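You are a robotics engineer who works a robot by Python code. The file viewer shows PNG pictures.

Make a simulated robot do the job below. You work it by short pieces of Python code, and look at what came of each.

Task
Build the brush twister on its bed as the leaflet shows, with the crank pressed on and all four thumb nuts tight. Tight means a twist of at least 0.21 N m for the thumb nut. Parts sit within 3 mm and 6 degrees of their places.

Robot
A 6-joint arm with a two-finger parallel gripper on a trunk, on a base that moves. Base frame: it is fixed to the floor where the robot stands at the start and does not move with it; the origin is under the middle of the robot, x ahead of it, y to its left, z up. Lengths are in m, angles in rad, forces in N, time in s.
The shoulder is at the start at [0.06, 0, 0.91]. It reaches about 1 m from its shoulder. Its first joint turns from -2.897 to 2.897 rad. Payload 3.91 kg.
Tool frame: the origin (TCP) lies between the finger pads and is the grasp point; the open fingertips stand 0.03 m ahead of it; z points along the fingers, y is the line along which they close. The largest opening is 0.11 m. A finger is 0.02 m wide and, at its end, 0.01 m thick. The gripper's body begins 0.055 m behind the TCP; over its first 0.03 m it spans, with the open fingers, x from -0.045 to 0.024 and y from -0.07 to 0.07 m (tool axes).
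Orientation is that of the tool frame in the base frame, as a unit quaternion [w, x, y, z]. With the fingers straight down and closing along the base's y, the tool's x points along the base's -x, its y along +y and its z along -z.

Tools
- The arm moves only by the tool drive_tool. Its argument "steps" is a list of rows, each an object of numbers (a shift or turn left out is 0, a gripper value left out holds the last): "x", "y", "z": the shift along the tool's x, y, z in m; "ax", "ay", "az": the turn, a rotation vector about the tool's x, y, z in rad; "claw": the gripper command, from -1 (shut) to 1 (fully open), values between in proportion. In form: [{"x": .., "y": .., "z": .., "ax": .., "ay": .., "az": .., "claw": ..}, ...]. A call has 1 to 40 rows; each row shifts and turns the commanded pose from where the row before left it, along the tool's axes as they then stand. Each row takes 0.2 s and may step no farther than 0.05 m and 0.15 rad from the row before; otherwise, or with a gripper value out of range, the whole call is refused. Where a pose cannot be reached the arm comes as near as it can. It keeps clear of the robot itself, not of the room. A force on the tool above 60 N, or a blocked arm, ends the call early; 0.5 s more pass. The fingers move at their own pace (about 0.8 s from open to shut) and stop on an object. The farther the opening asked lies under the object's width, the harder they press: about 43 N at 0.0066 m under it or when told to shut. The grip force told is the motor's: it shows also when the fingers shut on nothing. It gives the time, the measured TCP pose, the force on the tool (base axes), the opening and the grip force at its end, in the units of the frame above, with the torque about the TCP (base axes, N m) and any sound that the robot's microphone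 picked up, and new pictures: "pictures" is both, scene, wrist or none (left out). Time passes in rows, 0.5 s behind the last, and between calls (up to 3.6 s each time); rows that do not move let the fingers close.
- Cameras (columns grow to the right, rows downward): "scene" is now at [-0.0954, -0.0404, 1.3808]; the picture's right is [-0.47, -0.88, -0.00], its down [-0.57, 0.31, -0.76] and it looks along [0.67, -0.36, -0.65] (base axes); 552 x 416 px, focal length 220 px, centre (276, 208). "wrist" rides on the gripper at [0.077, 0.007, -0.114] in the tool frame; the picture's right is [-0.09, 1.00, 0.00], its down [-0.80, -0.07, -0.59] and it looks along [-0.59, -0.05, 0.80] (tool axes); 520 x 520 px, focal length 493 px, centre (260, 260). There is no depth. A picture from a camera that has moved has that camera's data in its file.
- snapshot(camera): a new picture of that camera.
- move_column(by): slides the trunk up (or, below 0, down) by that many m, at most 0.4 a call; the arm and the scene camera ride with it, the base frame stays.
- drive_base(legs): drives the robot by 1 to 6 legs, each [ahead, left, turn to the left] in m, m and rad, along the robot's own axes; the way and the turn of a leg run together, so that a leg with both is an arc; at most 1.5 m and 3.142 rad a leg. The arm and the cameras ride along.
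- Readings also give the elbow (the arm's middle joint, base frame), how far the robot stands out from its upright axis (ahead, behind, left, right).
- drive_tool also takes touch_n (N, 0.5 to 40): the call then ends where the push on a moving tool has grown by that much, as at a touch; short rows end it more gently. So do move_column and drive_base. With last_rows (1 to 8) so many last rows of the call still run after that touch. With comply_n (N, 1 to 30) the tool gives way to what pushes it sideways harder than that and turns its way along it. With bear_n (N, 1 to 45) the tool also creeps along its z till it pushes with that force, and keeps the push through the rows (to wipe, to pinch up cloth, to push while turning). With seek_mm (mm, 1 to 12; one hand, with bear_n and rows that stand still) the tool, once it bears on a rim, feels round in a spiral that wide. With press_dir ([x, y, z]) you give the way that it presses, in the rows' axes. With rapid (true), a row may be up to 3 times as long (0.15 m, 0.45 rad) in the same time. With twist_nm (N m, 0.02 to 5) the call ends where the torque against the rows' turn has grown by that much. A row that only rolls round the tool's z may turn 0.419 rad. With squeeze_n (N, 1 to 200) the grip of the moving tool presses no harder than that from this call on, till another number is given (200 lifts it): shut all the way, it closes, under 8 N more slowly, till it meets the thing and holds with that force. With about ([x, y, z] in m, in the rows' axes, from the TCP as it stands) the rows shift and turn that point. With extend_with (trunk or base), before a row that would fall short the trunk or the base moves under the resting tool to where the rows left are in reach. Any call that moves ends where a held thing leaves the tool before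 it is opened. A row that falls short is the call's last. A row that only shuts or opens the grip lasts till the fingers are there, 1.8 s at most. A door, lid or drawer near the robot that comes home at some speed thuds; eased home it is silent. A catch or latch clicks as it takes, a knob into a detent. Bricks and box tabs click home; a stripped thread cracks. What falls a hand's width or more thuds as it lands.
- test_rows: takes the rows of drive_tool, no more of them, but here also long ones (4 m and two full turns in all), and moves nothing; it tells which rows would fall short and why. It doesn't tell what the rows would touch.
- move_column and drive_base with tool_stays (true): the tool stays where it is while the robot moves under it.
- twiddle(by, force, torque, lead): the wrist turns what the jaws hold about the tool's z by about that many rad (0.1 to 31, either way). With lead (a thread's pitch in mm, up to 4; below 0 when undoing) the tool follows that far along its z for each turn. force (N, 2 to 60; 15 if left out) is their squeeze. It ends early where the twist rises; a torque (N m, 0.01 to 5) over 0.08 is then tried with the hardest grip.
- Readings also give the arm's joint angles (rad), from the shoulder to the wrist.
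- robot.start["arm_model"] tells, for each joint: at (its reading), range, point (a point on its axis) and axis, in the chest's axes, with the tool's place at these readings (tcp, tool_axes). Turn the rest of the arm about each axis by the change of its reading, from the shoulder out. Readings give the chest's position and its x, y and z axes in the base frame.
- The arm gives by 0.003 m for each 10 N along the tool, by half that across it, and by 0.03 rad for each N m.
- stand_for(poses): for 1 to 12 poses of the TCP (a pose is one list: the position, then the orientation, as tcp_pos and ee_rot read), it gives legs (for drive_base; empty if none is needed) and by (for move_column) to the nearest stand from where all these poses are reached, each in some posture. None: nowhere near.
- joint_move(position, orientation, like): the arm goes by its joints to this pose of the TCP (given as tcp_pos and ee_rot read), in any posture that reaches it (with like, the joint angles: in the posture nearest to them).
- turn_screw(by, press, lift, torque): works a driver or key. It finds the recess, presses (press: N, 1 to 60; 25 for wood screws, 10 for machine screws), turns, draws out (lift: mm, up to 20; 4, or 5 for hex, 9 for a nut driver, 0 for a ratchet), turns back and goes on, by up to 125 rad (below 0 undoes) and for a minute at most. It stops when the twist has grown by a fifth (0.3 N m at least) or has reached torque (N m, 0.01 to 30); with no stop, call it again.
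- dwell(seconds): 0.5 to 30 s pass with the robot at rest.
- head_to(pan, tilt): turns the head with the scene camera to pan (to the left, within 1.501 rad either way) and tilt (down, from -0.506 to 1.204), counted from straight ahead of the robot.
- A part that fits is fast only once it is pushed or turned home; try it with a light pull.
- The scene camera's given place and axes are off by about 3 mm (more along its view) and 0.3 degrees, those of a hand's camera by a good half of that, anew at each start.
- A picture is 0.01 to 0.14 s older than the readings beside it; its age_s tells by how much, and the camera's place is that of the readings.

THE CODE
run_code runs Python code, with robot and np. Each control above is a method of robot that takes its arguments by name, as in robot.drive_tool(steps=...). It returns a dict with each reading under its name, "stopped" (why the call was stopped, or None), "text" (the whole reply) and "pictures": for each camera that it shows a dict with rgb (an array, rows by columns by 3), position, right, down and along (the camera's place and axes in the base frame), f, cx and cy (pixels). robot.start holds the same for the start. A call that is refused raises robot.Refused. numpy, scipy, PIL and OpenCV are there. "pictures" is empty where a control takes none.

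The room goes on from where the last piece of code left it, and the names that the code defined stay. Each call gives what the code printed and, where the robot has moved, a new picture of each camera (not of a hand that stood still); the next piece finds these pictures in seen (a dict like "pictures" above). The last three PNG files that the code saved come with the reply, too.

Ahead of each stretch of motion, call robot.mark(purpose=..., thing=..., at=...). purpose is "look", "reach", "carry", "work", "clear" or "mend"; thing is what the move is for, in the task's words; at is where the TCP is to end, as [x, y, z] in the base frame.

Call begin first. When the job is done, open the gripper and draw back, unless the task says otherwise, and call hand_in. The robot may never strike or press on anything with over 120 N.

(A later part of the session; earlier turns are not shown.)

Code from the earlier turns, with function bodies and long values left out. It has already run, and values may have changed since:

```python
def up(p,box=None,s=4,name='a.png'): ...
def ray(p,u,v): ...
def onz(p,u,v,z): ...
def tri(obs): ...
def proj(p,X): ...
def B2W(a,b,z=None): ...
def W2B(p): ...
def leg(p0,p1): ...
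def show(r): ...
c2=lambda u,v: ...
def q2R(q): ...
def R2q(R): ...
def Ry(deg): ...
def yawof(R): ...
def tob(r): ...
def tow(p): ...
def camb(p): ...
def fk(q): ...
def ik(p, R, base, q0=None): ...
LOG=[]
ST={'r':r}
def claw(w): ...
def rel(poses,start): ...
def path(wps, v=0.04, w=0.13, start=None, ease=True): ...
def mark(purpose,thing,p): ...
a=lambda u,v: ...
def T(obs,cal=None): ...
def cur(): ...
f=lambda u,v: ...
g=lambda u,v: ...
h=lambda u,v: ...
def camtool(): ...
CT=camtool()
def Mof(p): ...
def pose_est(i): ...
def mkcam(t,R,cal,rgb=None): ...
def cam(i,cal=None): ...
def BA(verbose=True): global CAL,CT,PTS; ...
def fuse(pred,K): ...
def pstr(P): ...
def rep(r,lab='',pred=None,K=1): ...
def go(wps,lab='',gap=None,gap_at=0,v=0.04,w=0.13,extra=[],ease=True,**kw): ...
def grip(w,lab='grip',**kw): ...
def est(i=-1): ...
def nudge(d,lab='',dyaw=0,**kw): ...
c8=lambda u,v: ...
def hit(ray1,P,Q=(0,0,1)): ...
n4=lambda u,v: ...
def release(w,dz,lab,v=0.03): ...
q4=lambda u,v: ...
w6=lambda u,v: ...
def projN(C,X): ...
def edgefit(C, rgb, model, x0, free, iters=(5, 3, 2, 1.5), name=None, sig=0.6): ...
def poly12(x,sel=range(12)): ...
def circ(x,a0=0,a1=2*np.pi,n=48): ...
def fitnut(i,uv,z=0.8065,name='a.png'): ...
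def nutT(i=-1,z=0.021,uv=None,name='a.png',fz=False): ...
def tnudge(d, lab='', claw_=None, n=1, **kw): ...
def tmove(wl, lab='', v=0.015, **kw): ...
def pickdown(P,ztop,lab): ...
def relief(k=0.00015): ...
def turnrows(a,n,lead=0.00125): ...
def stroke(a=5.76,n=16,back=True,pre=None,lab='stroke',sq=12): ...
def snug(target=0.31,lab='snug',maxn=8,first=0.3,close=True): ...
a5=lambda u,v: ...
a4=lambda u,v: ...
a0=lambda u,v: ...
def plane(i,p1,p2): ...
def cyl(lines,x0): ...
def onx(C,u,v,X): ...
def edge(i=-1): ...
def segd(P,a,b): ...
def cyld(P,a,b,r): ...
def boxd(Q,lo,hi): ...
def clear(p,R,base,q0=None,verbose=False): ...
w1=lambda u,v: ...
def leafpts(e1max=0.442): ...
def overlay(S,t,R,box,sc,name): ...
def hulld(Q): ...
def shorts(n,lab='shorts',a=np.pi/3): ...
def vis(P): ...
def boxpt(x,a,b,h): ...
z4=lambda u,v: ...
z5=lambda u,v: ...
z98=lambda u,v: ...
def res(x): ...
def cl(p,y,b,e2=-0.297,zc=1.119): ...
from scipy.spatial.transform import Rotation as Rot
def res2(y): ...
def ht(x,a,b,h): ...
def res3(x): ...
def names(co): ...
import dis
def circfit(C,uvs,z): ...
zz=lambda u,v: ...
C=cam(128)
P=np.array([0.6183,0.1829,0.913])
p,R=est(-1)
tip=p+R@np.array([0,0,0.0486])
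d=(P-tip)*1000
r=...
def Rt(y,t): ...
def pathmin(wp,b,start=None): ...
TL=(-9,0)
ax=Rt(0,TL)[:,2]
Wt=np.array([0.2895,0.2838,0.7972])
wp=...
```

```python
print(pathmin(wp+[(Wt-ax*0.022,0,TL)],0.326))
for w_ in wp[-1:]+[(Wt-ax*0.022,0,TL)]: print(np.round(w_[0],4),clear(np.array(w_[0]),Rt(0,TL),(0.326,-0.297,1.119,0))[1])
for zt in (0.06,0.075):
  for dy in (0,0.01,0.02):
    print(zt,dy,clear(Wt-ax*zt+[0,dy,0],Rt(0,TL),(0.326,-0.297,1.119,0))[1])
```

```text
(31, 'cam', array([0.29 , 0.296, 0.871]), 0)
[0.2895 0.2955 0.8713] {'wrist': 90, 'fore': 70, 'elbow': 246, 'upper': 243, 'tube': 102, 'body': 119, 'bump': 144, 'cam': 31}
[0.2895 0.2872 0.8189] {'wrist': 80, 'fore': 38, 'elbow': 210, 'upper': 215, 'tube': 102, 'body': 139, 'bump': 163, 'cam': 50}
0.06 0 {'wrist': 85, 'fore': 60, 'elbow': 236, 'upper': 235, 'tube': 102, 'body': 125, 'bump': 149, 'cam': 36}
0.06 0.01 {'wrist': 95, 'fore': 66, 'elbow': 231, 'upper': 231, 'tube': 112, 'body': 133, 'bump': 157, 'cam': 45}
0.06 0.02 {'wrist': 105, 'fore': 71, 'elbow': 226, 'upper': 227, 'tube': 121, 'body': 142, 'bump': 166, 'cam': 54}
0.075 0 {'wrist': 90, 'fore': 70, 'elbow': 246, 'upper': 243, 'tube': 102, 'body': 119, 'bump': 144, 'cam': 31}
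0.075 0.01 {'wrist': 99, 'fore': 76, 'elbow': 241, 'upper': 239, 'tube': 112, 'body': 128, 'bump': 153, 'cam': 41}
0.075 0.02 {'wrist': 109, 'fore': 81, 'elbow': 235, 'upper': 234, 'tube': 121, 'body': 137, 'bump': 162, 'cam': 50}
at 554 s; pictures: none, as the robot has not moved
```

```python
Hv=Wt-ax*0.07+np.array([0,0.012,0])
wp=[((0.6185,0.184,0.897),0),((0.61,0.27,0.935),0),((0.53,0.375,0.94),0,(-3,0)),((0.37,0.38,0.905),0,(-7,0)),(Hv,0,TL)]
m=pathmin(wp,0.326); print(m)
if m[0]>30:
    mark('clear','spool',(0.6185,0.184,0.897))
    r=grip(0.072,'spool open')
    mark('reach','washer',Wt-ax*0.022)
    r=go(wp,'washer above',gap=0.058,gap_at=7)
    up(cam(-1),(150,0,350,200),5,'a.png')
```

```text
(43, 'cam', array([0.29 , 0.307, 0.866]), 0)
[131] spool open t 554.2 stop None | meas [617.5 183.7 842.8] yaw -0.22 tilt [0.05 0.42] | F [-0.3 -0.1 -0.9] T [-0.   -0.03  0.01] gap 0.072 gf 0.0 j6 -0.483 cz 1.1185
    aim [618.5 183.2 842.3] yaw -0.17 tilt [0.08 0.32]
   > mean force: [-0.01, -0.36, -1.04]
[132] washer above t 559.1 stop None | meas [290.7 304.1 863.7] yaw 0.20 tilt [-8.88 -0.3 ] | F [-0.5  0.5 -0.8] T [ 0.    0.   -0.01] gap 0.0626 gf 0.0 j6 0.157 cz 1.1194
    aim [289.5 306.8 866.3] yaw 0.00 tilt [-9.  0.]
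at 559 s; pictures: scene, wrist, a.png
```

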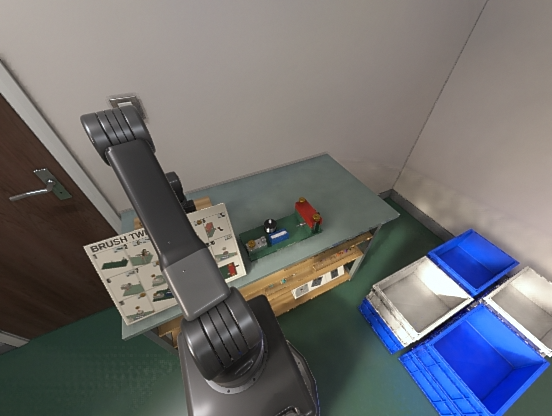

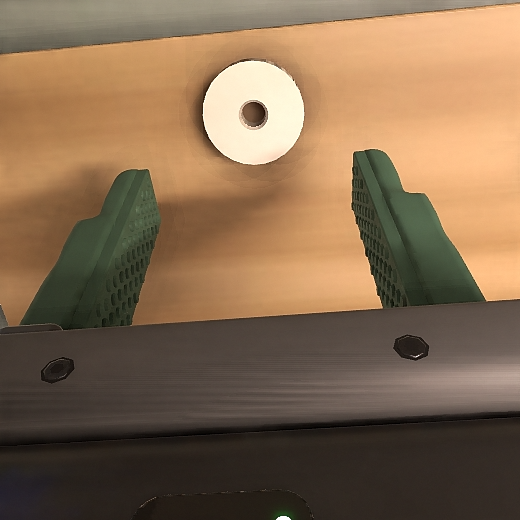

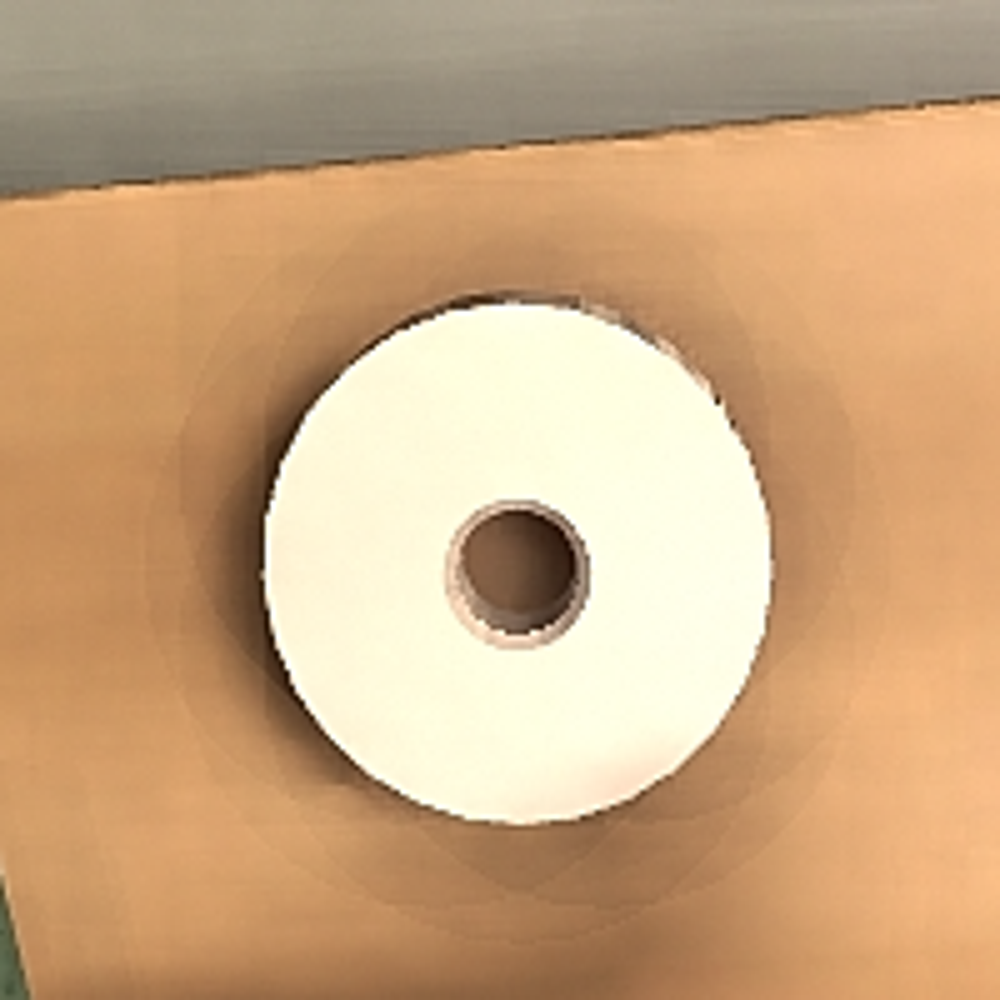

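```python
C=cam(132); zz=lambda u,v:(150+u/5,v/5)
for z in (0.7945,0.7965,0.7975):
    print(z,circfit(C,[zz(263,570),zz(773,570),zz(520,825),zz(515,302),zz(340,752),zz(700,745)],z), np.round(onz(C,*zz(518,574),z),4))
print(T([(132,*zz(518,574)),(89,237/2,18/2),(4,165+378/12,10+405/12)]))
print(vis([0.2895,0.2838,0.797]))
print(est(132), ST['r']['finger_gap'], claw(0.058), claw(0.0626))
```

```text
0.7945 (array([0.2905, 0.2844]), np.float64(0.0194), array([-0.1,  0.1,  0. ,  0. ,  0.1, -0.1])) [0.2903 0.2843 0.7945]
0.7965 (array([0.2904, 0.2841]), np.float64(0.0192), array([-0.1,  0.1,  0. ,  0. ,  0.1, -0.1])) [0.2903 0.2839 0.7965]
0.7975 (array([0.2903, 0.2839]), np.float64(0.0191), array([-0.1,  0.1,  0. ,  0. ,  0.1, -0.1])) [0.2902 0.2837 0.7975]
(array([0.2903, 0.2847, 0.7924]), array([0.0001, 0.0002, 0.0003]))
[(1, 'W1', [259, 263], 0.648), (4, 'tray far', [196, 44], 0.399), (89, 'block above', [118, 10], 0.189), (90, 'block down', [67, 91], 0.14), (91, 'grip', [69, 93], 0.141), (92, 'block up', [406, 169], 0.311), (132, 'washer above', [256, 115], 0.185)]
(array([0.2907, 0.3041, 0.8637]), array([[ 0.0034, -1.    ,  0.0052],
       [-0.988 , -0.0042, -0.1543],
       [ 0.1543, -0.0047, -0.988 ]])) 0.0626 0.054545454545454675 0.13818181818181818
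at 559 s; pictures: none, as the robot has not moved
```

```python
P=np.array([0.2903,0.2867,0.819])
r=go([((0.2903,0.2895,0.838),0,TL),((0.2903,0.2875,0.825),0,TL)],'washer near',gap=0.054,v=0.02)
p,R=est(-1); d=(P-p)*1000; print('off',np.round(d,1))
if r['stopped'] is None:
    r=nudge([d],'washer down',v=0.003,ease=False,touch_n=3)
    p,R=est(-1); print(np.round((P-p)*1000,1))
    up(cam(-1),(140,90,380,270),4,'a.png')
```

```text
[133] washer near t 560.6 stop None | meas [288.3 286.7 824.7] yaw 0.35 tilt [-8.96  0.07] | F [-0.7  0.2 -0.5] T [-0.05 -0.01  0.02] gap 0.0539 gf 0.1 j6 0.15 cz 1.1195
    aim [290.3 287.5 825. ] yaw 0.00 tilt [-9.  0.]
off [ 2.  -0.  -5.7]
[134] washer down t 562.0 stop stopped in row 3: the force on the tool changed by as much as was asked; the commanded pose now lies on the row's line, as far along as the tool got | meas [290.8 286.8 819.2] yaw 0.29 tilt [-8.95 -0.04] | F [-0.  -0.4  1.5] T [ 0.01 -0.06 -0.02] gap 0.0538 gf 0.2 j6 0.148 cz 1.1195
   > stopped in row 3: the force on the tool changed by as much as was asked; the commanded pose now lies on the row's line, as far along as the tool got
[-0.5 -0.1 -0.2]
at 562 s; pictures: scene, wrist, a.png
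```

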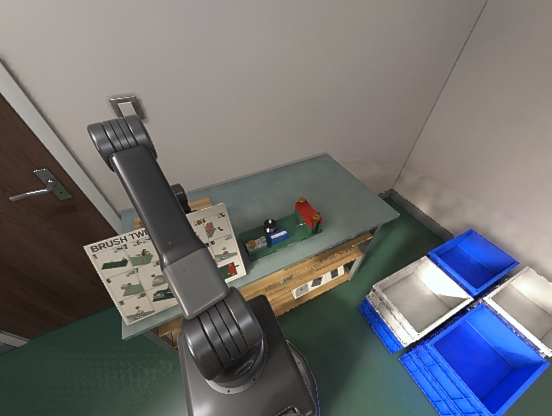

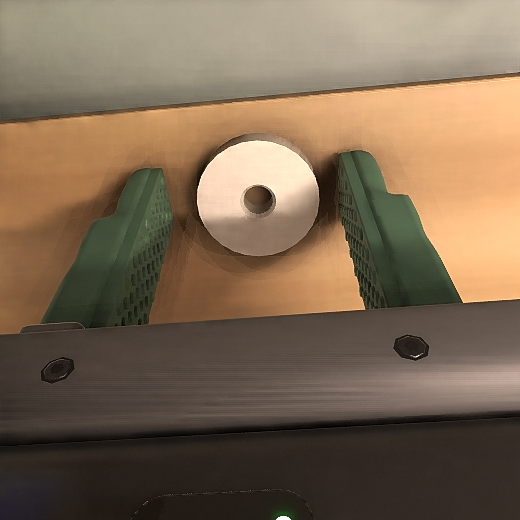

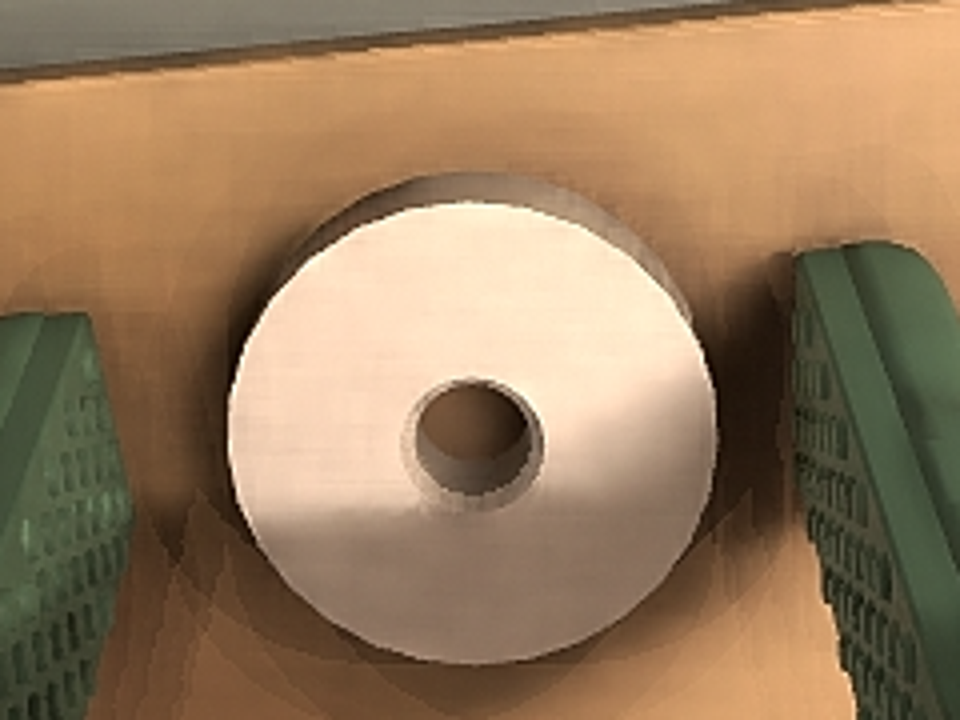

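```python
zz=lambda u,v:(140+u/4,90+v/4)
print(T([(132,150+518/5,574/5),(134,*zz(472,444))]))
p,R=est(134); c_=onz(cam(134),*zz(472,444),0.7955); dt=(c_-p)@R*1000; print(np.round(c_,4),np.round(dt,1))
r=tnudge([0,float(np.clip(dt[1],-1.5,1.5)),-1.0],'washer grip',claw_=0,squeeze_n=25)
up(cam(-1),(140,90,380,270),4,'a.png')
```

```text
(array([0.2896, 0.2834, 0.7993]), array([0.0005, 0.0005]))
[0.2893 0.2848 0.7955] [-1.7  1.5 23.8]
[135] washer grip t 563.6 stop None | meas [289.8 288.3 819.2] yaw 0.30 tilt [-9.04 -0.14] | F [1.5 0.2 0.1] T [ 0.01 -0.02  0.01] gap 0.036 gf 22.9 j6 0.152 cz 1.1195
    aim [289.3 287.  820.2] yaw 0.29 tilt [-8.95 -0.04]
at 564 s; pictures: scene, wrist, a.png
```

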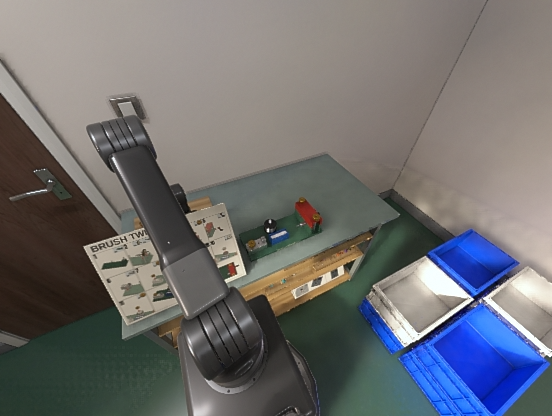

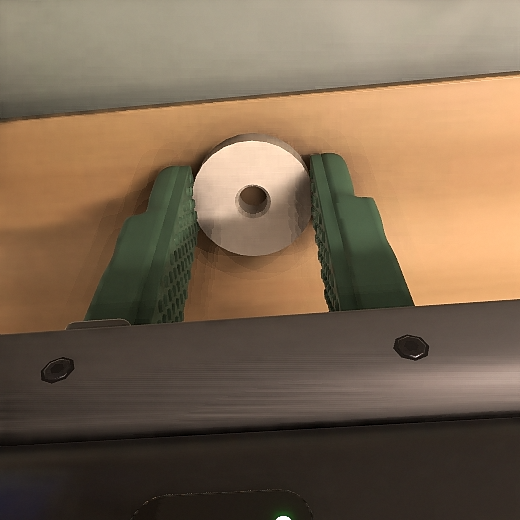

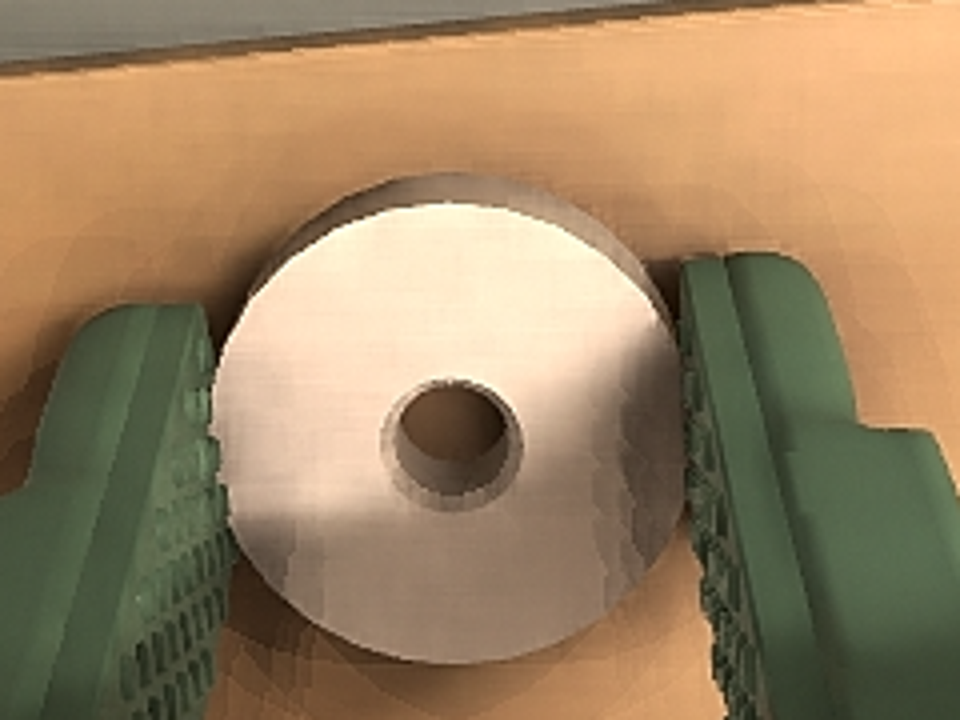

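```python
S=np.array([0.6183,0.1834,0.8590])
wtop=np.array([-0.0017,0,0.023])
Hv=S+np.array([0,0.021,0.036])-Rt(0,TL)@wtop
wp=[((0.2898,0.296,0.845),0,TL),((0.33,0.355,0.895),0,TL),((0.50,0.38,0.94),0,TL),((0.605,0.29,0.935),0,TL),(Hv,0,TL)]
m=pathmin(wp,0.326,(cur()[0],0,TL)); print(m,Hv)
if m[0]>30:
    mark('carry','washer',(0.6183,0.1854,0.866))
    r=go(wp,'washer over')
    up(cam(-1),(140,30,380,270),4,'a.png')
```

```text
(39, 'fore', array([0.29 , 0.288, 0.82 ]), 0) [0.6183 0.2063 0.918 ]
[136] washer over t 567.8 stop None | meas [618.2 204.2 920.6] yaw -0.23 tilt [-9.09  0.06] | F [-0.1  0.1 -0.6] T [ 0.03 -0.02  0.02] gap 0.036 gf 22.4 j6 -0.377 cz 1.1188
    aim [618.3 206.3 918. ] yaw 0.00 tilt [-9.  0.]
at 568 s; pictures: scene, wrist, a.png
```

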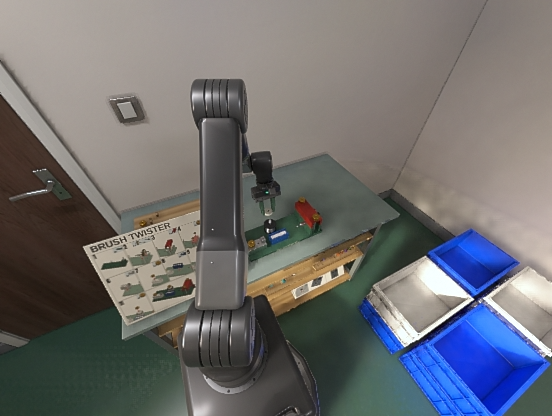

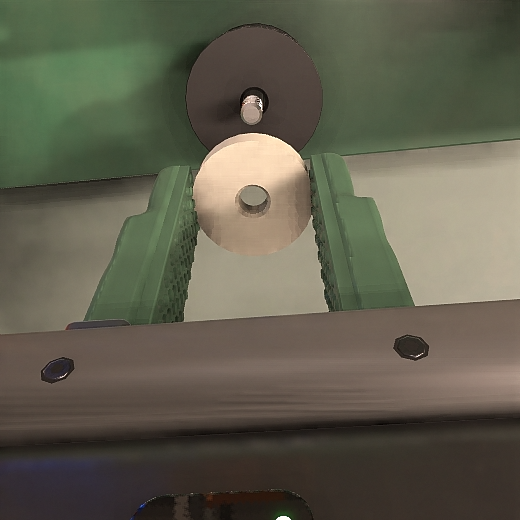

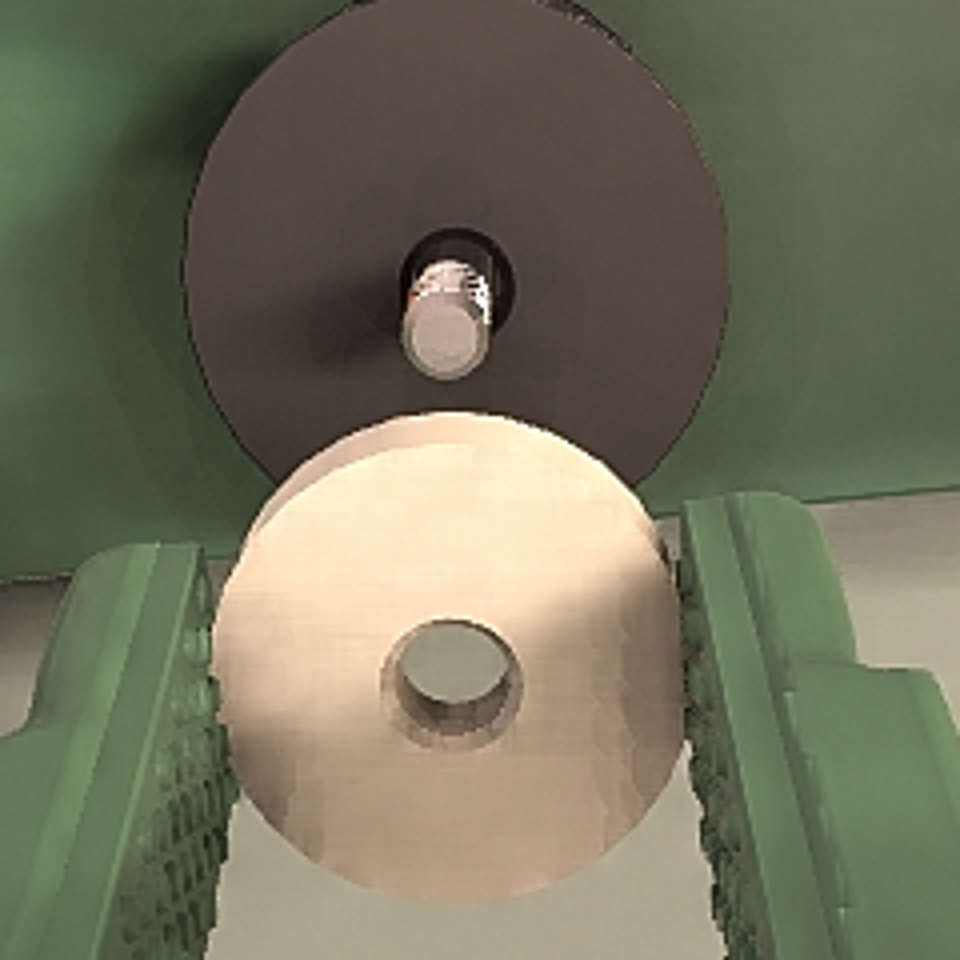

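```python
zz=lambda u,v:(140+u/4,30+v/4)
C=cam(136); p,R=est(136)
St=onz(C,*zz(444,337),0.8590); print('stud',np.round(St,4))
# washer top, in the tool frame, from the picture at the grip (top at z=0.798)
p5,R5=est(135); wtop=(onz(cam(135),140+452/4,90+444/4,0.7978)-p5)@R5; print('wtop',np.round(wtop*1000,1), np.round(proj(CT,wtop),1), zz(452,684))
print(circfit(C,[zz(184,270),zz(731,270),zz(280,480),zz(640,483),zz(290,40),zz(620,55)],0.834))
P=St+np.array([0,0,0.0145])-Rt(0,TL)@wtop
r=go([(P+np.array([0,0.005,0.009]),0,TL),(P,0,TL)],'washer low',v=0.015)
p,R=est(-1); w_=p+R@wtop; d=(St-w_)*1000; print('off',np.round(d,1))
up(cam(-1),(140,90,380,270),4,'a.png')
```

```text
stud [0.618  0.1825 0.859 ]
wtop [-0.3  0.  21.6] [253. 201.] (253.0, 201.0)
(array([0.6174, 0.1824]), np.float64(0.0279), array([ 0. ,  0.3, -0.3,  0.2,  0.4, -0.6]))
[137] washer low t 569.2 stop None | meas [618.2 186.3 893.2] yaw -0.22 tilt [-9.07  0.04] | F [0.2 0.4 0.1] T [ 0.01 -0.04 -0.01] gap 0.036 gf 22.5 j6 -0.379 cz 1.1188
    aim [618.  185.5 894.9] yaw 0.00 tilt [-9.  0.]
off [ -0.2  -0.8 -12.8]
at 569 s; pictures: scene, wrist, a.png
```

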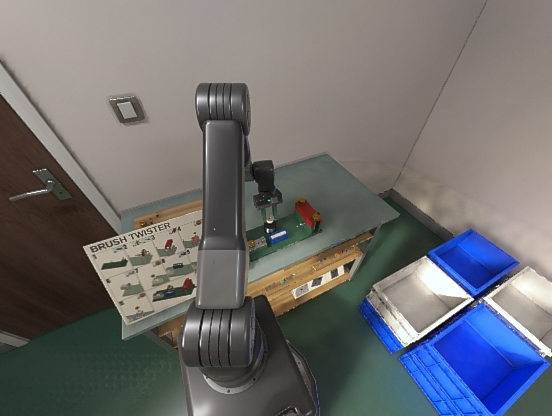

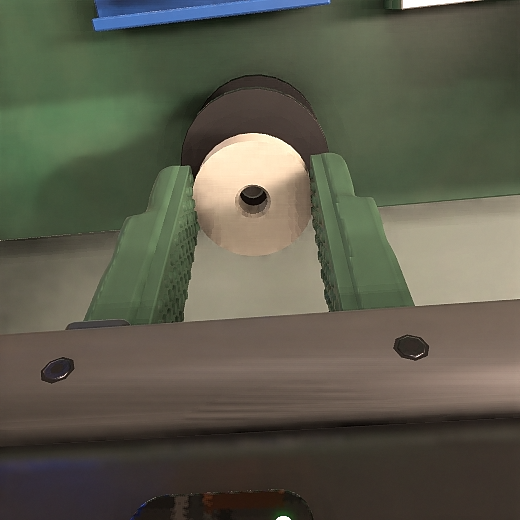

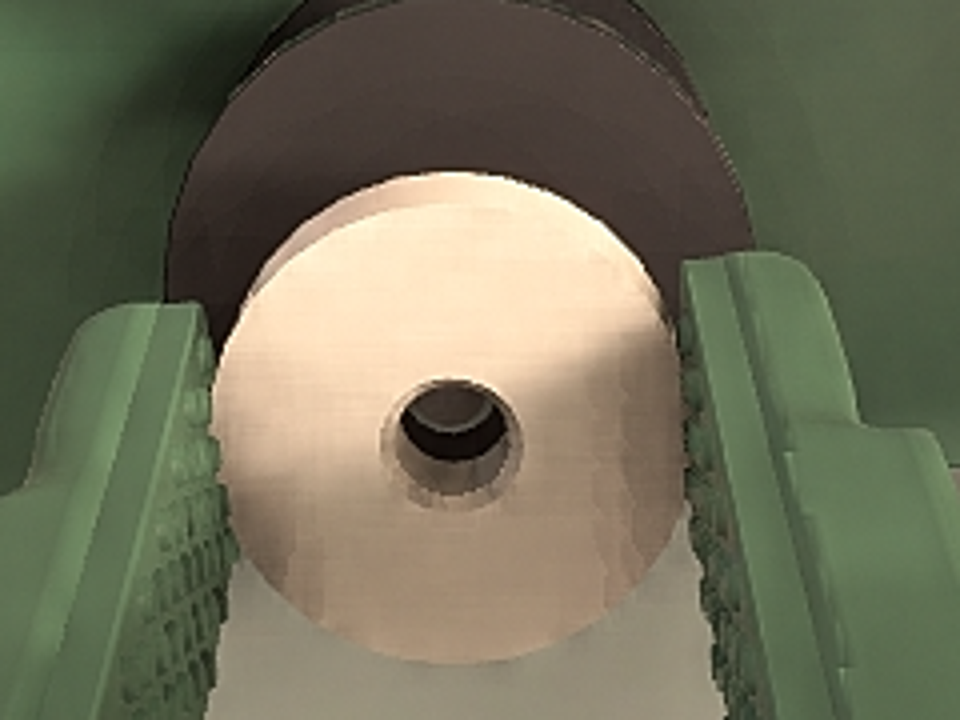

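```python
r=nudge([(-0.2,-0.6,-2),(-0.2,-0.6,-31)],'washer seat',v=0.004,ease=False,touch_n=4)
p,R=est(-1); print('washer top',np.round(p+R@wtop,4))
```

```text
[138] washer seat t 571.1 stop stopped in row 7: the force on the tool changed by as much as was asked; the commanded pose now lies on the row's line, as far along as the tool got | meas [617.5 185.1 873.7] yaw -0.25 tilt [-9.16 -0.07] | F [ 3.3 -0.  -1.6] T [-0.   -0.06  0.  ] gap 0.036 gf 22.6 j6 -0.372 cz 1.1187
   > stopped in row 7: the force on the tool changed by as much as was asked; the commanded pose now lies on the row's line, as far along as the tool got
washer top [0.6175 0.182  0.8523]
at 571 s; pictures: scene, wrist
```

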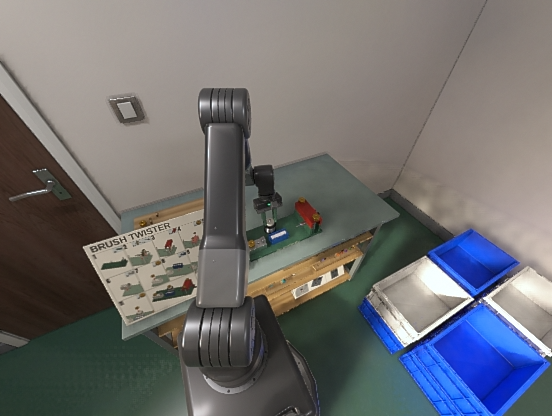

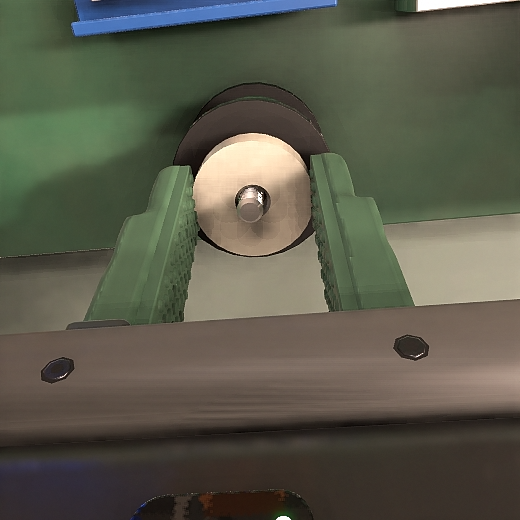

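```python
r=nudge([(0.7,0,-1),(0.7,0,-11)],'washer seat2',v=0.003,ease=False,touch_n=5)
p,R=est(-1); print('washer top',np.round(p+R@wtop,4))
```

```text
[139] washer seat2 t 572.6 stop stopped in row 4: the force on the tool changed by as much as was asked; the commanded pose now lies on the row's line, as far along as the tool got | meas [618.5 184.4 866.8] yaw -0.26 tilt [-9.08  0.03] | F [-0.3  0.7  0.6] T [-0.02 -0.01 -0.02] gap 0.036 gf 23.1 j6 -0.375 cz 1.1187
   > stopped in row 4: the force on the tool changed by as much as was asked; the commanded pose now lies on the row's line, as far along as the tool got
washer top [0.6185 0.1813 0.8454]
at 573 s; pictures: scene, wrist
```

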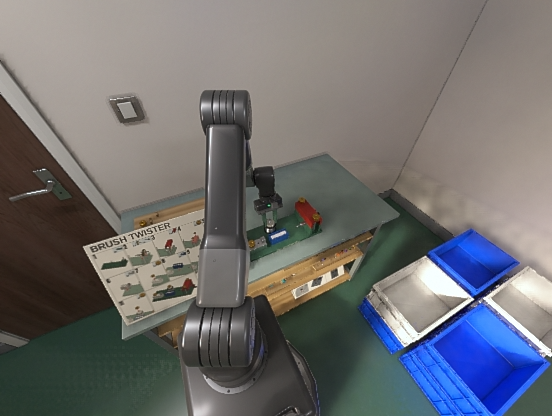

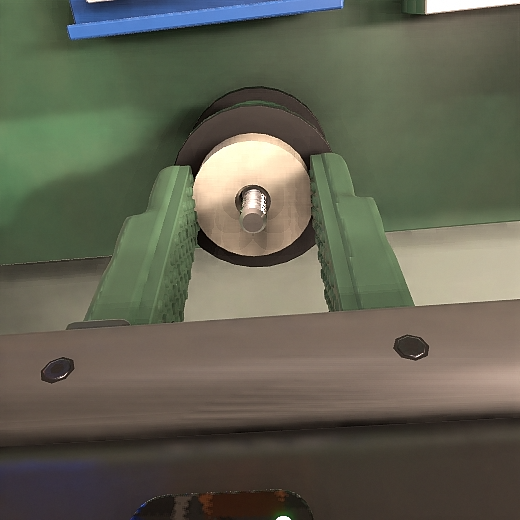

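```python
N1=np.array([0.1007,0.4665,0.8065])
wp=[((0.6185,0.187,0.90),0,TL),((0.61,0.28,0.94),5,(-6,0)),((0.50,0.40,0.955),25,(-2,0)),((0.28,0.46,0.94),60,(0,0)),(N1+[0,0,0.078],81,(0,0))]
m=pathmin(wp+[(N1+[0,0,0.018],81)],0.326,(cur()[0],0,TL)); print(m)
if m[0]>30:
    mark('clear','washer',(0.6185,0.187,0.90))
    r=grip(0.052,'washer open')
    mark('reach','thumb nut',N1+[0,0,0.018])
    r=go(wp,'nut1 above',gap=0.046,gap_at=7)
    uv=proj(cam(-1),N1); print(uv)
    print(fitnut(len(LOG)-1,uv))
```

```text
(43, 'fore', array([0.101, 0.466, 0.824]), 81)
[140] washer open t 573.3 stop None | meas [617.9 184.8 867.1] yaw -0.22 tilt [-9.23  0.1 ] | F [-0.9 -0.3  0.5] T [0.02 0.02 0.  ] gap 0.052 gf 0.1 j6 -0.375 cz 1.1188
    aim [618.5 184.4 866.8] yaw -0.26 tilt [-9.08  0.03]
   > mean force: [0.0, 0.05, -0.02]
[141] nut1 above t 578.9 stop None | meas [101.3 464.1 887.2] yaw 80.99 tilt [ 0.   -0.01] | F [0.5 0.3 0.2] T [-0.01 -0.01 -0.04] gap 0.0461 gf 0.1 j6 -1.012 cz 1.1193
    aim [100.7 466.5 884.5] yaw 81.00 tilt [0. 0.]
[248.6603 131.1052]
nut [102.1897 465.8958 806.5   ] vertex at 6.0 R 14.39 res 0.11
[0.1022 0.4659 0.8065 0.1039 0.0144]
at 579 s; pictures: scene, wrist, a.png
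```

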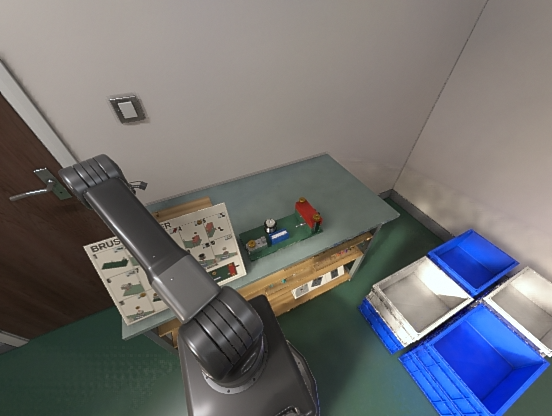

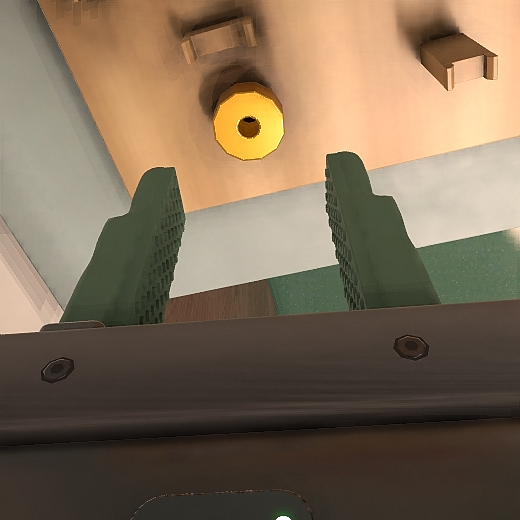

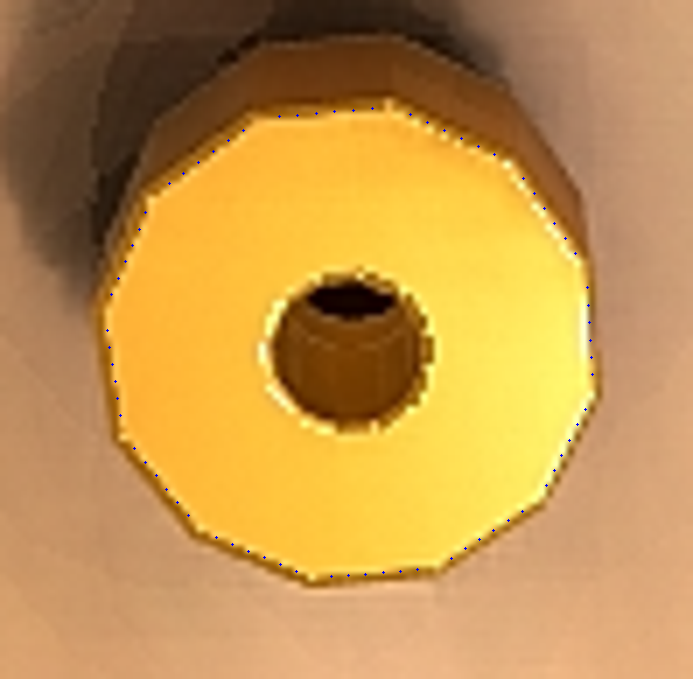

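```python
P=np.array([0.1022,0.4659,0.8248])
r=go([((0.1022,0.4659,0.85),81),(P,81)],'nut1 down',v=0.022)
p,R=est(-1); pred=(np.array([0.1022,0.4659,0.8065])-p)@R; print(np.round(pred*1000,1))
x_=nutT(z=pred[2],uv=proj(CT,pred)); print(x_)
```

```text
[142] nut1 down t 580.2 stop None | meas [101.  467.5 825. ] yaw 81.02 tilt [-0.07 -0.09] | F [-0.5 -0.2 -0.2] T [ 0.05 -0.01  0.02] gap 0.0461 gf 0.0 j6 -1.014 cz 1.1193
    aim [102.2 465.9 824.8] yaw 81.00 tilt [0. 0.]
[ 1.4  1.3 18.5]
nut in tool [ 0.9652  0.8813 18.4705] vertex 14.6 R 14.35 res 0.19
[0.001  0.0009 0.0185 0.2545 0.0144]
at 580 s; pictures: scene, wrist, a.png
```

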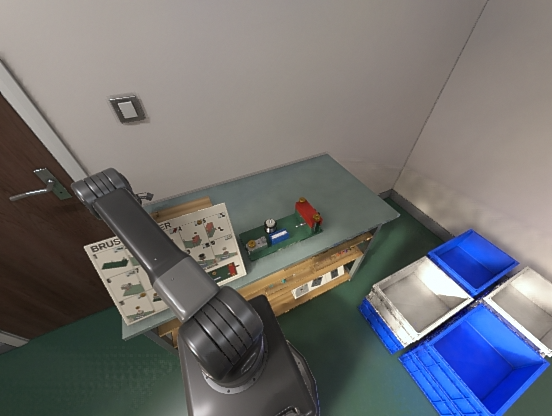

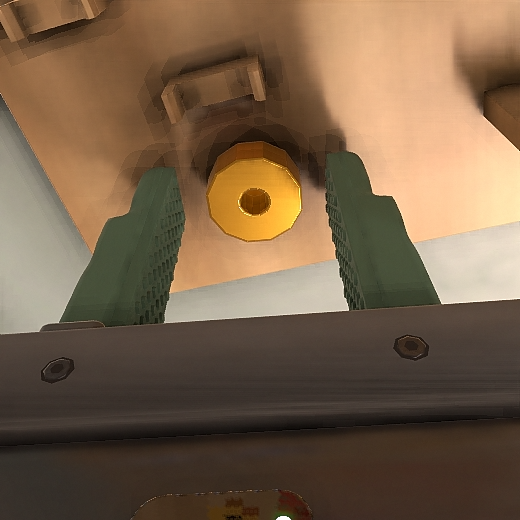

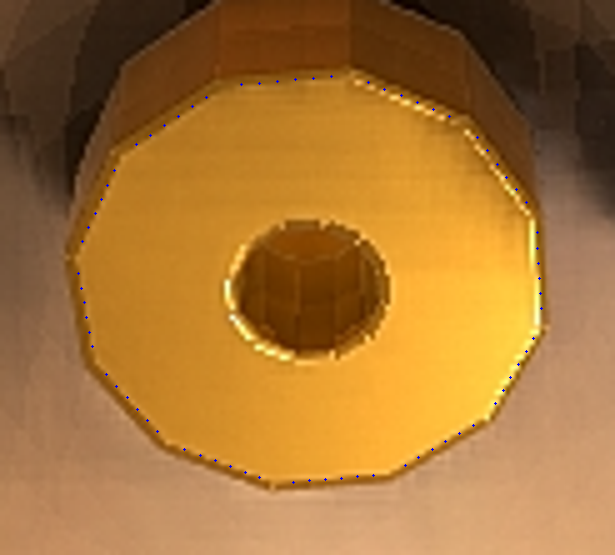

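```python
r=tnudge([0.9,0.8,0],'nut1 grip',claw_=0,squeeze_n=25)
x_=nutT(z=0.0185,uv=proj(CT,np.array([0,0,0.0185])))
if 0.026<r['finger_gap']<0.031 and np.hypot(x_[0],x_[1])<0.0012:
    S=np.array([0.6181,0.1828,0.859])
    wp=[((0.103,0.466,0.872),81),((0.22,0.455,0.935),88),((0.48,0.39,0.965),108),((0.605,0.27,0.958),126),(S+[0,0,0.08],133)]
    m=pathmin(wp,0.326); print(m)
    if m[0]>30:
        mark('carry','thumb nut',S+[0,0,0.027])
        r=go(wp,'nut1 over')
        up(cam(-1),(170,60,340,260),5,'b.png')
```

```text
[143] nut1 grip t 581.5 stop None | meas [102.6 464.9 824.5] yaw 81.02 tilt [ 0.46 -0.07] | F [ 0.   0.3 -0.7] T [0.01 0.01 0.01] gap 0.0285 gf 24.2 j6 -1.012 cz 1.1193
    aim [102.4 465.8 824.9] yaw 81.01 tilt [-0.04 -0.04]
nut in tool [-0.4271  0.2227 18.5   ] vertex 14.8 R 14.54 res 0.27
(44, 'fore', array([0.102, 0.465, 0.825]), 81)
[144] nut1 over t 586.8 stop None | meas [618.4 184.6 937.9] yaw 133.25 tilt [0.02 0.18] | F [-0.4  0.2 -0.3] T [-0.01 -0.01  0.02] gap 0.028 gf 24.3 j6 -2.803 cz 1.1191
    aim [618.1 182.8 939. ] yaw 133.00 tilt [0. 0.]
at 587 s; pictures: scene, wrist, a.png, b.png
```

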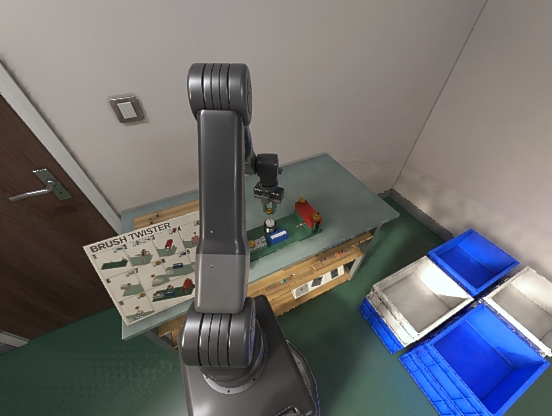

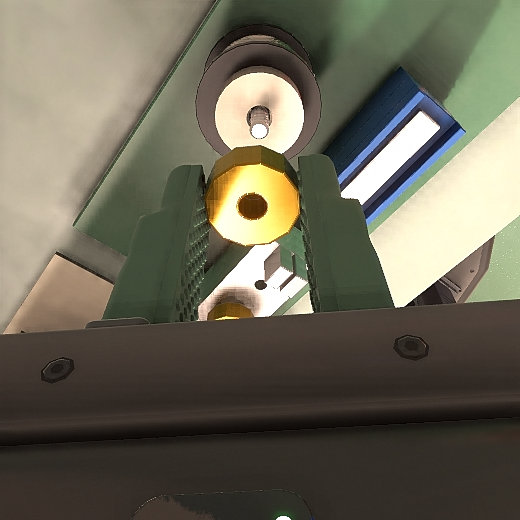

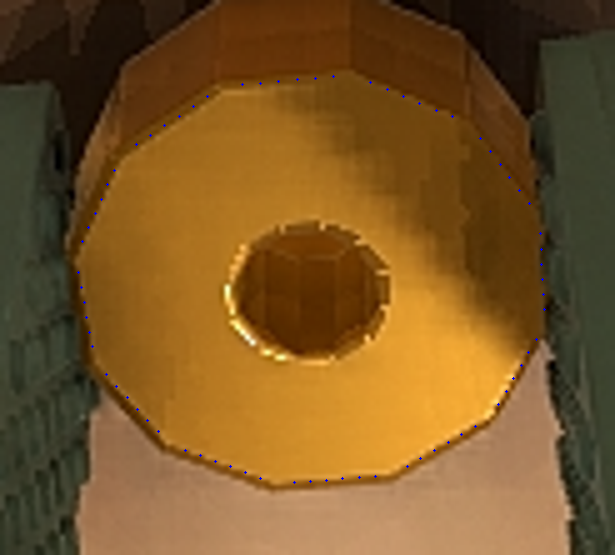

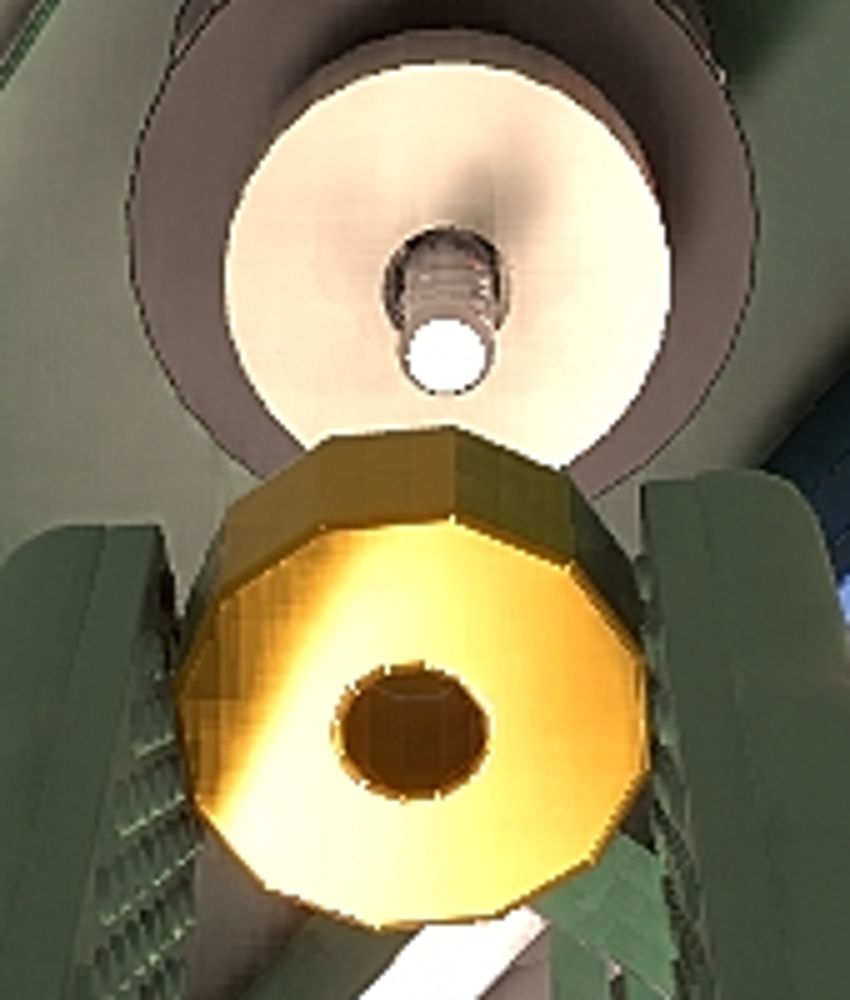

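```python
C=cam(144); uvS=(170+446/5,60+355/5)
St=onz(C,*uvS,0.8595); print(np.round(St,4), T([(144,*uvS),(136,140+444/4,30+337/4),(128,140+453/4,10+186/4)]))
nb=np.array([-0.0003,0.0002,0.0385])
P=St+[0,0,0.0035]-Ry(133)@nb
r=go([(P,133)],'nut1 low',v=0.015)
p,R=est(-1); d=(St-(p+R@nb))*1000; print('off',np.round(d,1))
if r['stopped'] is None and np.hypot(d[0],d[1])<3:
    r=nudge([(d[0],d[1],-1),(d[0],d[1],d[2]-15)],'nut1 touch',v=0.003,ease=False,touch_n=4)
    p,R=est(-1); print('bottom vs stud',np.round((p+R@nb-St)*1000,1))
    nutT(z=0.0185,uv=proj(CT,np.array([0,0,0.0185])))
```

```text
[0.6192 0.1828 0.8595] (array([0.6184, 0.1829, 0.8585]), array([0.0006, 0.0005, 0.0007]))
[145] nut1 low t 588.2 stop None | meas [619.3 183.9 901.5] yaw 133.22 tilt [0.   0.21] | F [ 0.2 -0.4 -0.2] T [-0.01 -0.01  0.  ] gap 0.028 gf 24.3 j6 -2.806 cz 1.1192
    aim [619.3 183.2 901.5] yaw 133.00 tilt [0. 0.]
off [ 0.1 -0.7 -3.5]
[146] nut1 touch t 590.2 stop stopped in row 7: the force on the tool changed by as much as was asked; the commanded pose now lies on the row's line, as far along as the tool got | meas [619.5 183.5 885.7] yaw 133.17 tilt [0.07 0.24] | F [-2.8  0.7  0.4] T [-0.01  0.02  0.02] gap 0.028 gf 24.7 j6 -2.808 cz 1.1191
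   > stopped in row 7: the force on the tool changed by as much as was asked; the commanded pose now lies on the row's line, as far along as the tool got
bottom vs stud [  0.    0.4 -12.3]
nut in tool [-0.6627 -0.1419 18.5   ] vertex 15.2 R 14.41 res 0.15
at 590 s; pictures: scene, wrist, a.png
```

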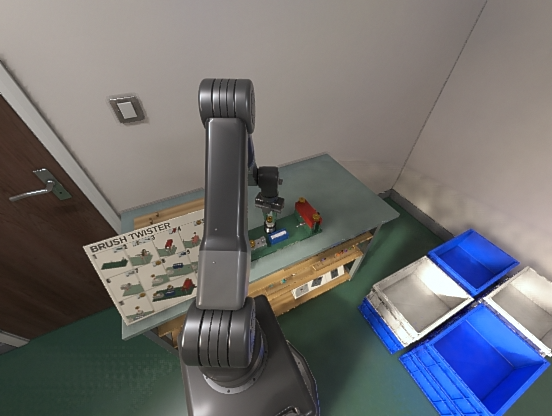

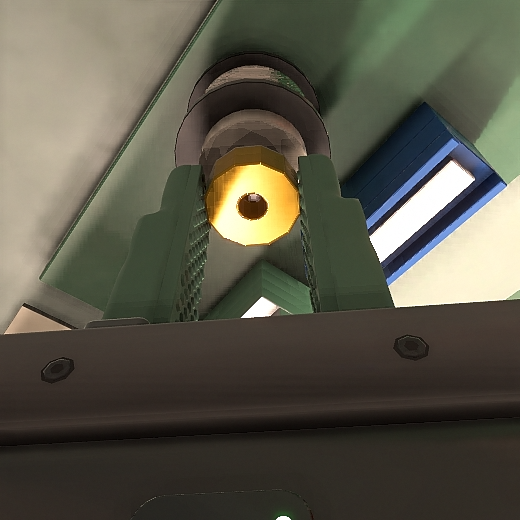

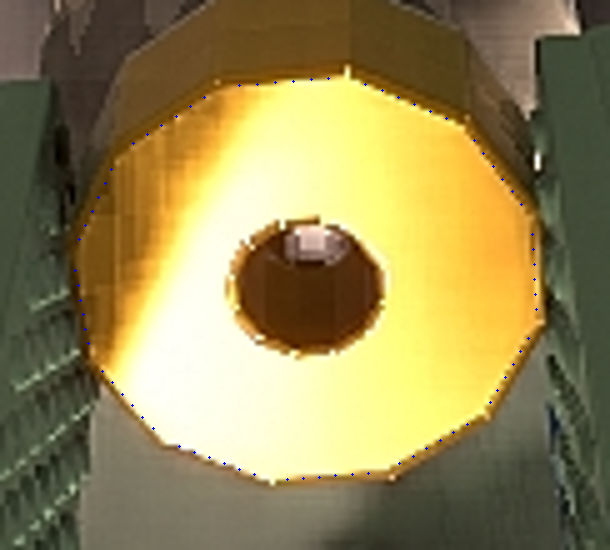

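```python
def brief(fn):
    out=[]
    for ins in dis.get_instructions(fn):
        if ins.opname in('RESUME','PUSH_NULL','POP_TOP','SWAP','COPY','TO_BOOL'): continue
        a=ins.argrepr.replace(' + NULL|self','').replace(' + NULL','')
        op=ins.opname
        if op.startswith('LOAD'): out.append(a)
        elif op.startswith('STORE'): out.append('->'+a+';')
        elif op=='BINARY_OP' or op=='COMPARE_OP': out.append(a)
        elif op.startswith('CALL'): out.append('()')
        elif 'JUMP' in op: out.append('J')
        elif op=='RETURN_VALUE': out.append('ret')
        elif op=='UNARY_NEGATIVE': out.append('neg')
    print(fn.__name__,' '.join(out)); print()
for fn_ in (turnrows,relief,stroke,snug,shorts): brief(fn_)
print(turnrows(5.76,16)[:2],relief())
```

```text
turnrows np ones n () ->wt; 0.6 wt 0 ->; wt -1 ->; wt, wt sum () /= ->wt; abs a () wt max () * 0.415 bool(<) J  wt w ->w; dict float a, w * () float lead, a * w * 2 np pi * / () ('az', 'z') () J ->w; ret ->w;

relief cur () 1 T RB T np array ST 'r' get 'mean force' ST 'r' 'force' () () @ @ ->F; dict float F 0 k * () float F 1 k * () ('x', 'y') () ret

stroke pre J pre J 'claw' -1 + turnrows a, n () + ->rows; robot drive_tool rows, sq 0.12 'wrist' ('steps', 'squeeze_n', 'twist_nm', 'pictures') () ->r; rep r, lab () yawof cur () 1 () ST 'yaw' ->; r 'stopped' J back J relief 8e-05 () ->rl; robot drive_tool 'claw' claw 0.038 () enumerate turnrows a neg n 0 () () k t_ ->k, t_; dict t_ k 0 bool(==) J rl J () J ->t_; ->k; + 'wrist' ('steps', 'pictures') () ->r; rep r, lab ' back' + () yawof cur () 1 () ST 'yaw' ->; ->t_; ->k;

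snug close J robot drive_tool dict relief 0.0001 () -1 ('claw',) () 43 ('steps', 'squeeze_n') () ->r; first ->step; 0 ->tot; range maxn () ->k; max 2 int np ceil step 0.08 / () () () ->n; turnrows step, n () ->rows, rows; 0 update relief 0.0001 () () robot drive_tool rows 0.4 ('steps', 'twist_nm') () ->r, tot; step += ->tot, r; ST 'r' ->; None ST 'cmd' ->; r 'wrist_torque' 2 ->tz; print '  turned %.3f' tot % 'Tz' tz 'F' r 'force' 'gap' r 'finger_gap' 'gf' r 'gripper_force' 'j6' r 'joint angles' 6 r 'stopped' r 'text' split '\n' () l ->l; 'sound' l J 'heard' l J J l J ->l; () tz, target bool(>=) J r 'stopped' J J float np clip target 0.01 + tz - 0.25 / 0.08 0.4 () () ->step; J rep r lab () yawof cur () 1 () ST 'yaw' ->; r ret ->l;

shorts 'claw' -1 range 3 () _ ->_; dict a 3 / 0.00125 a * 3 / 2 np pi * / ('az', 'z') () J ->_; + 'claw' claw 0.036 () + range 3 () _ ->_; dict a neg 3 / ('az',) () J ->_; + ->cyc; robot drive_tool range n () _ c_ ->_, cyc; ->c_; dict c_ () J J ->c_; ->_; 12 0.12 'wrist' ('steps', 'squeeze_n', 'twist_nm', 'pictures') () ->r; rep r, lab () yawof cur () 1 () ST 'yaw' ->; r ret ->_; ->_; ->c_; ->_;

[{'az': 0.22736842105263155, 'z': 4.5233510141907096e-05}, {'az': 0.3789473684210526, 'z': 7.538918356984516e-05}] {'x': -0.00023992932958574642, 'y': -0.00036036082854451696}
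at 590 s; pictures: none, as the robot has not moved
```

```python
mark('work','thumb nut',(0.6188,0.183,0.882))
rows=turnrows(5.76,16,lead=0); rows[0].update(relief(0.00015))
r=robot.drive_tool(steps=rows,bear_n=3.5,twist_nm=0.15,squeeze_n=15,pictures='wrist')
rep(r,'nut1 start'); ST['yaw']=yawof(cur()[1]); print(r['text'])
p,R=est(-1); nutT(z=0.0185,uv=proj(CT,np.array([0,0,0.0185])))
```

```text
[147] nut1 start t 594.1 stop None | meas [619.1 182.2 884.8] yaw 162.81 tilt [-0.1  0.1] | F [-1.6 -0.2  2.5] T [-0.01  0.04  0.  ] gap 0.0286 gf 13.5 j6 2.96 cz 1.1192
t: 594.1
tcp_pos: [0.6083, -0.7331, 0.8852]
ee_rot: [0.0, 0.967, 0.256, -0.001]
force: [-1.3, 0.9, 2.5]
wrist_torque: [0.02, 0.04, 0.0]
finger_gap: 0.0286
gripper_force: 13.5
joint angles: [0.473, 0.963, 0.0, 1.517, 0.002, 0.661, 2.96]
elbow: [0.4157, -0.7313, 1.4057]
joints allow a turn about the tool's z of: [0.0, -5.934]
trunk travel left (down, up): [-0.534, 0.006]
robot x, y, heading: [0.0675, -0.8827, 0.817]
stands out: [0.581, 0.28, 0.28, 0.349]
chest position: [0.0697, -0.8835, 1.1192]
chest axes: [[0.6885, 0.7252, -0.0011], [-0.7252, 0.6885, 0.0008], [0.0013, 0.0003, 1.0]]
head pan, tilt: [-0.449, 0.798]
nut in tool [-0.8822 -0.2292 18.5   ] vertex 14.4 R 14.72 res 0.19
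at 594 s; pictures: scene, wrist, a.png
```

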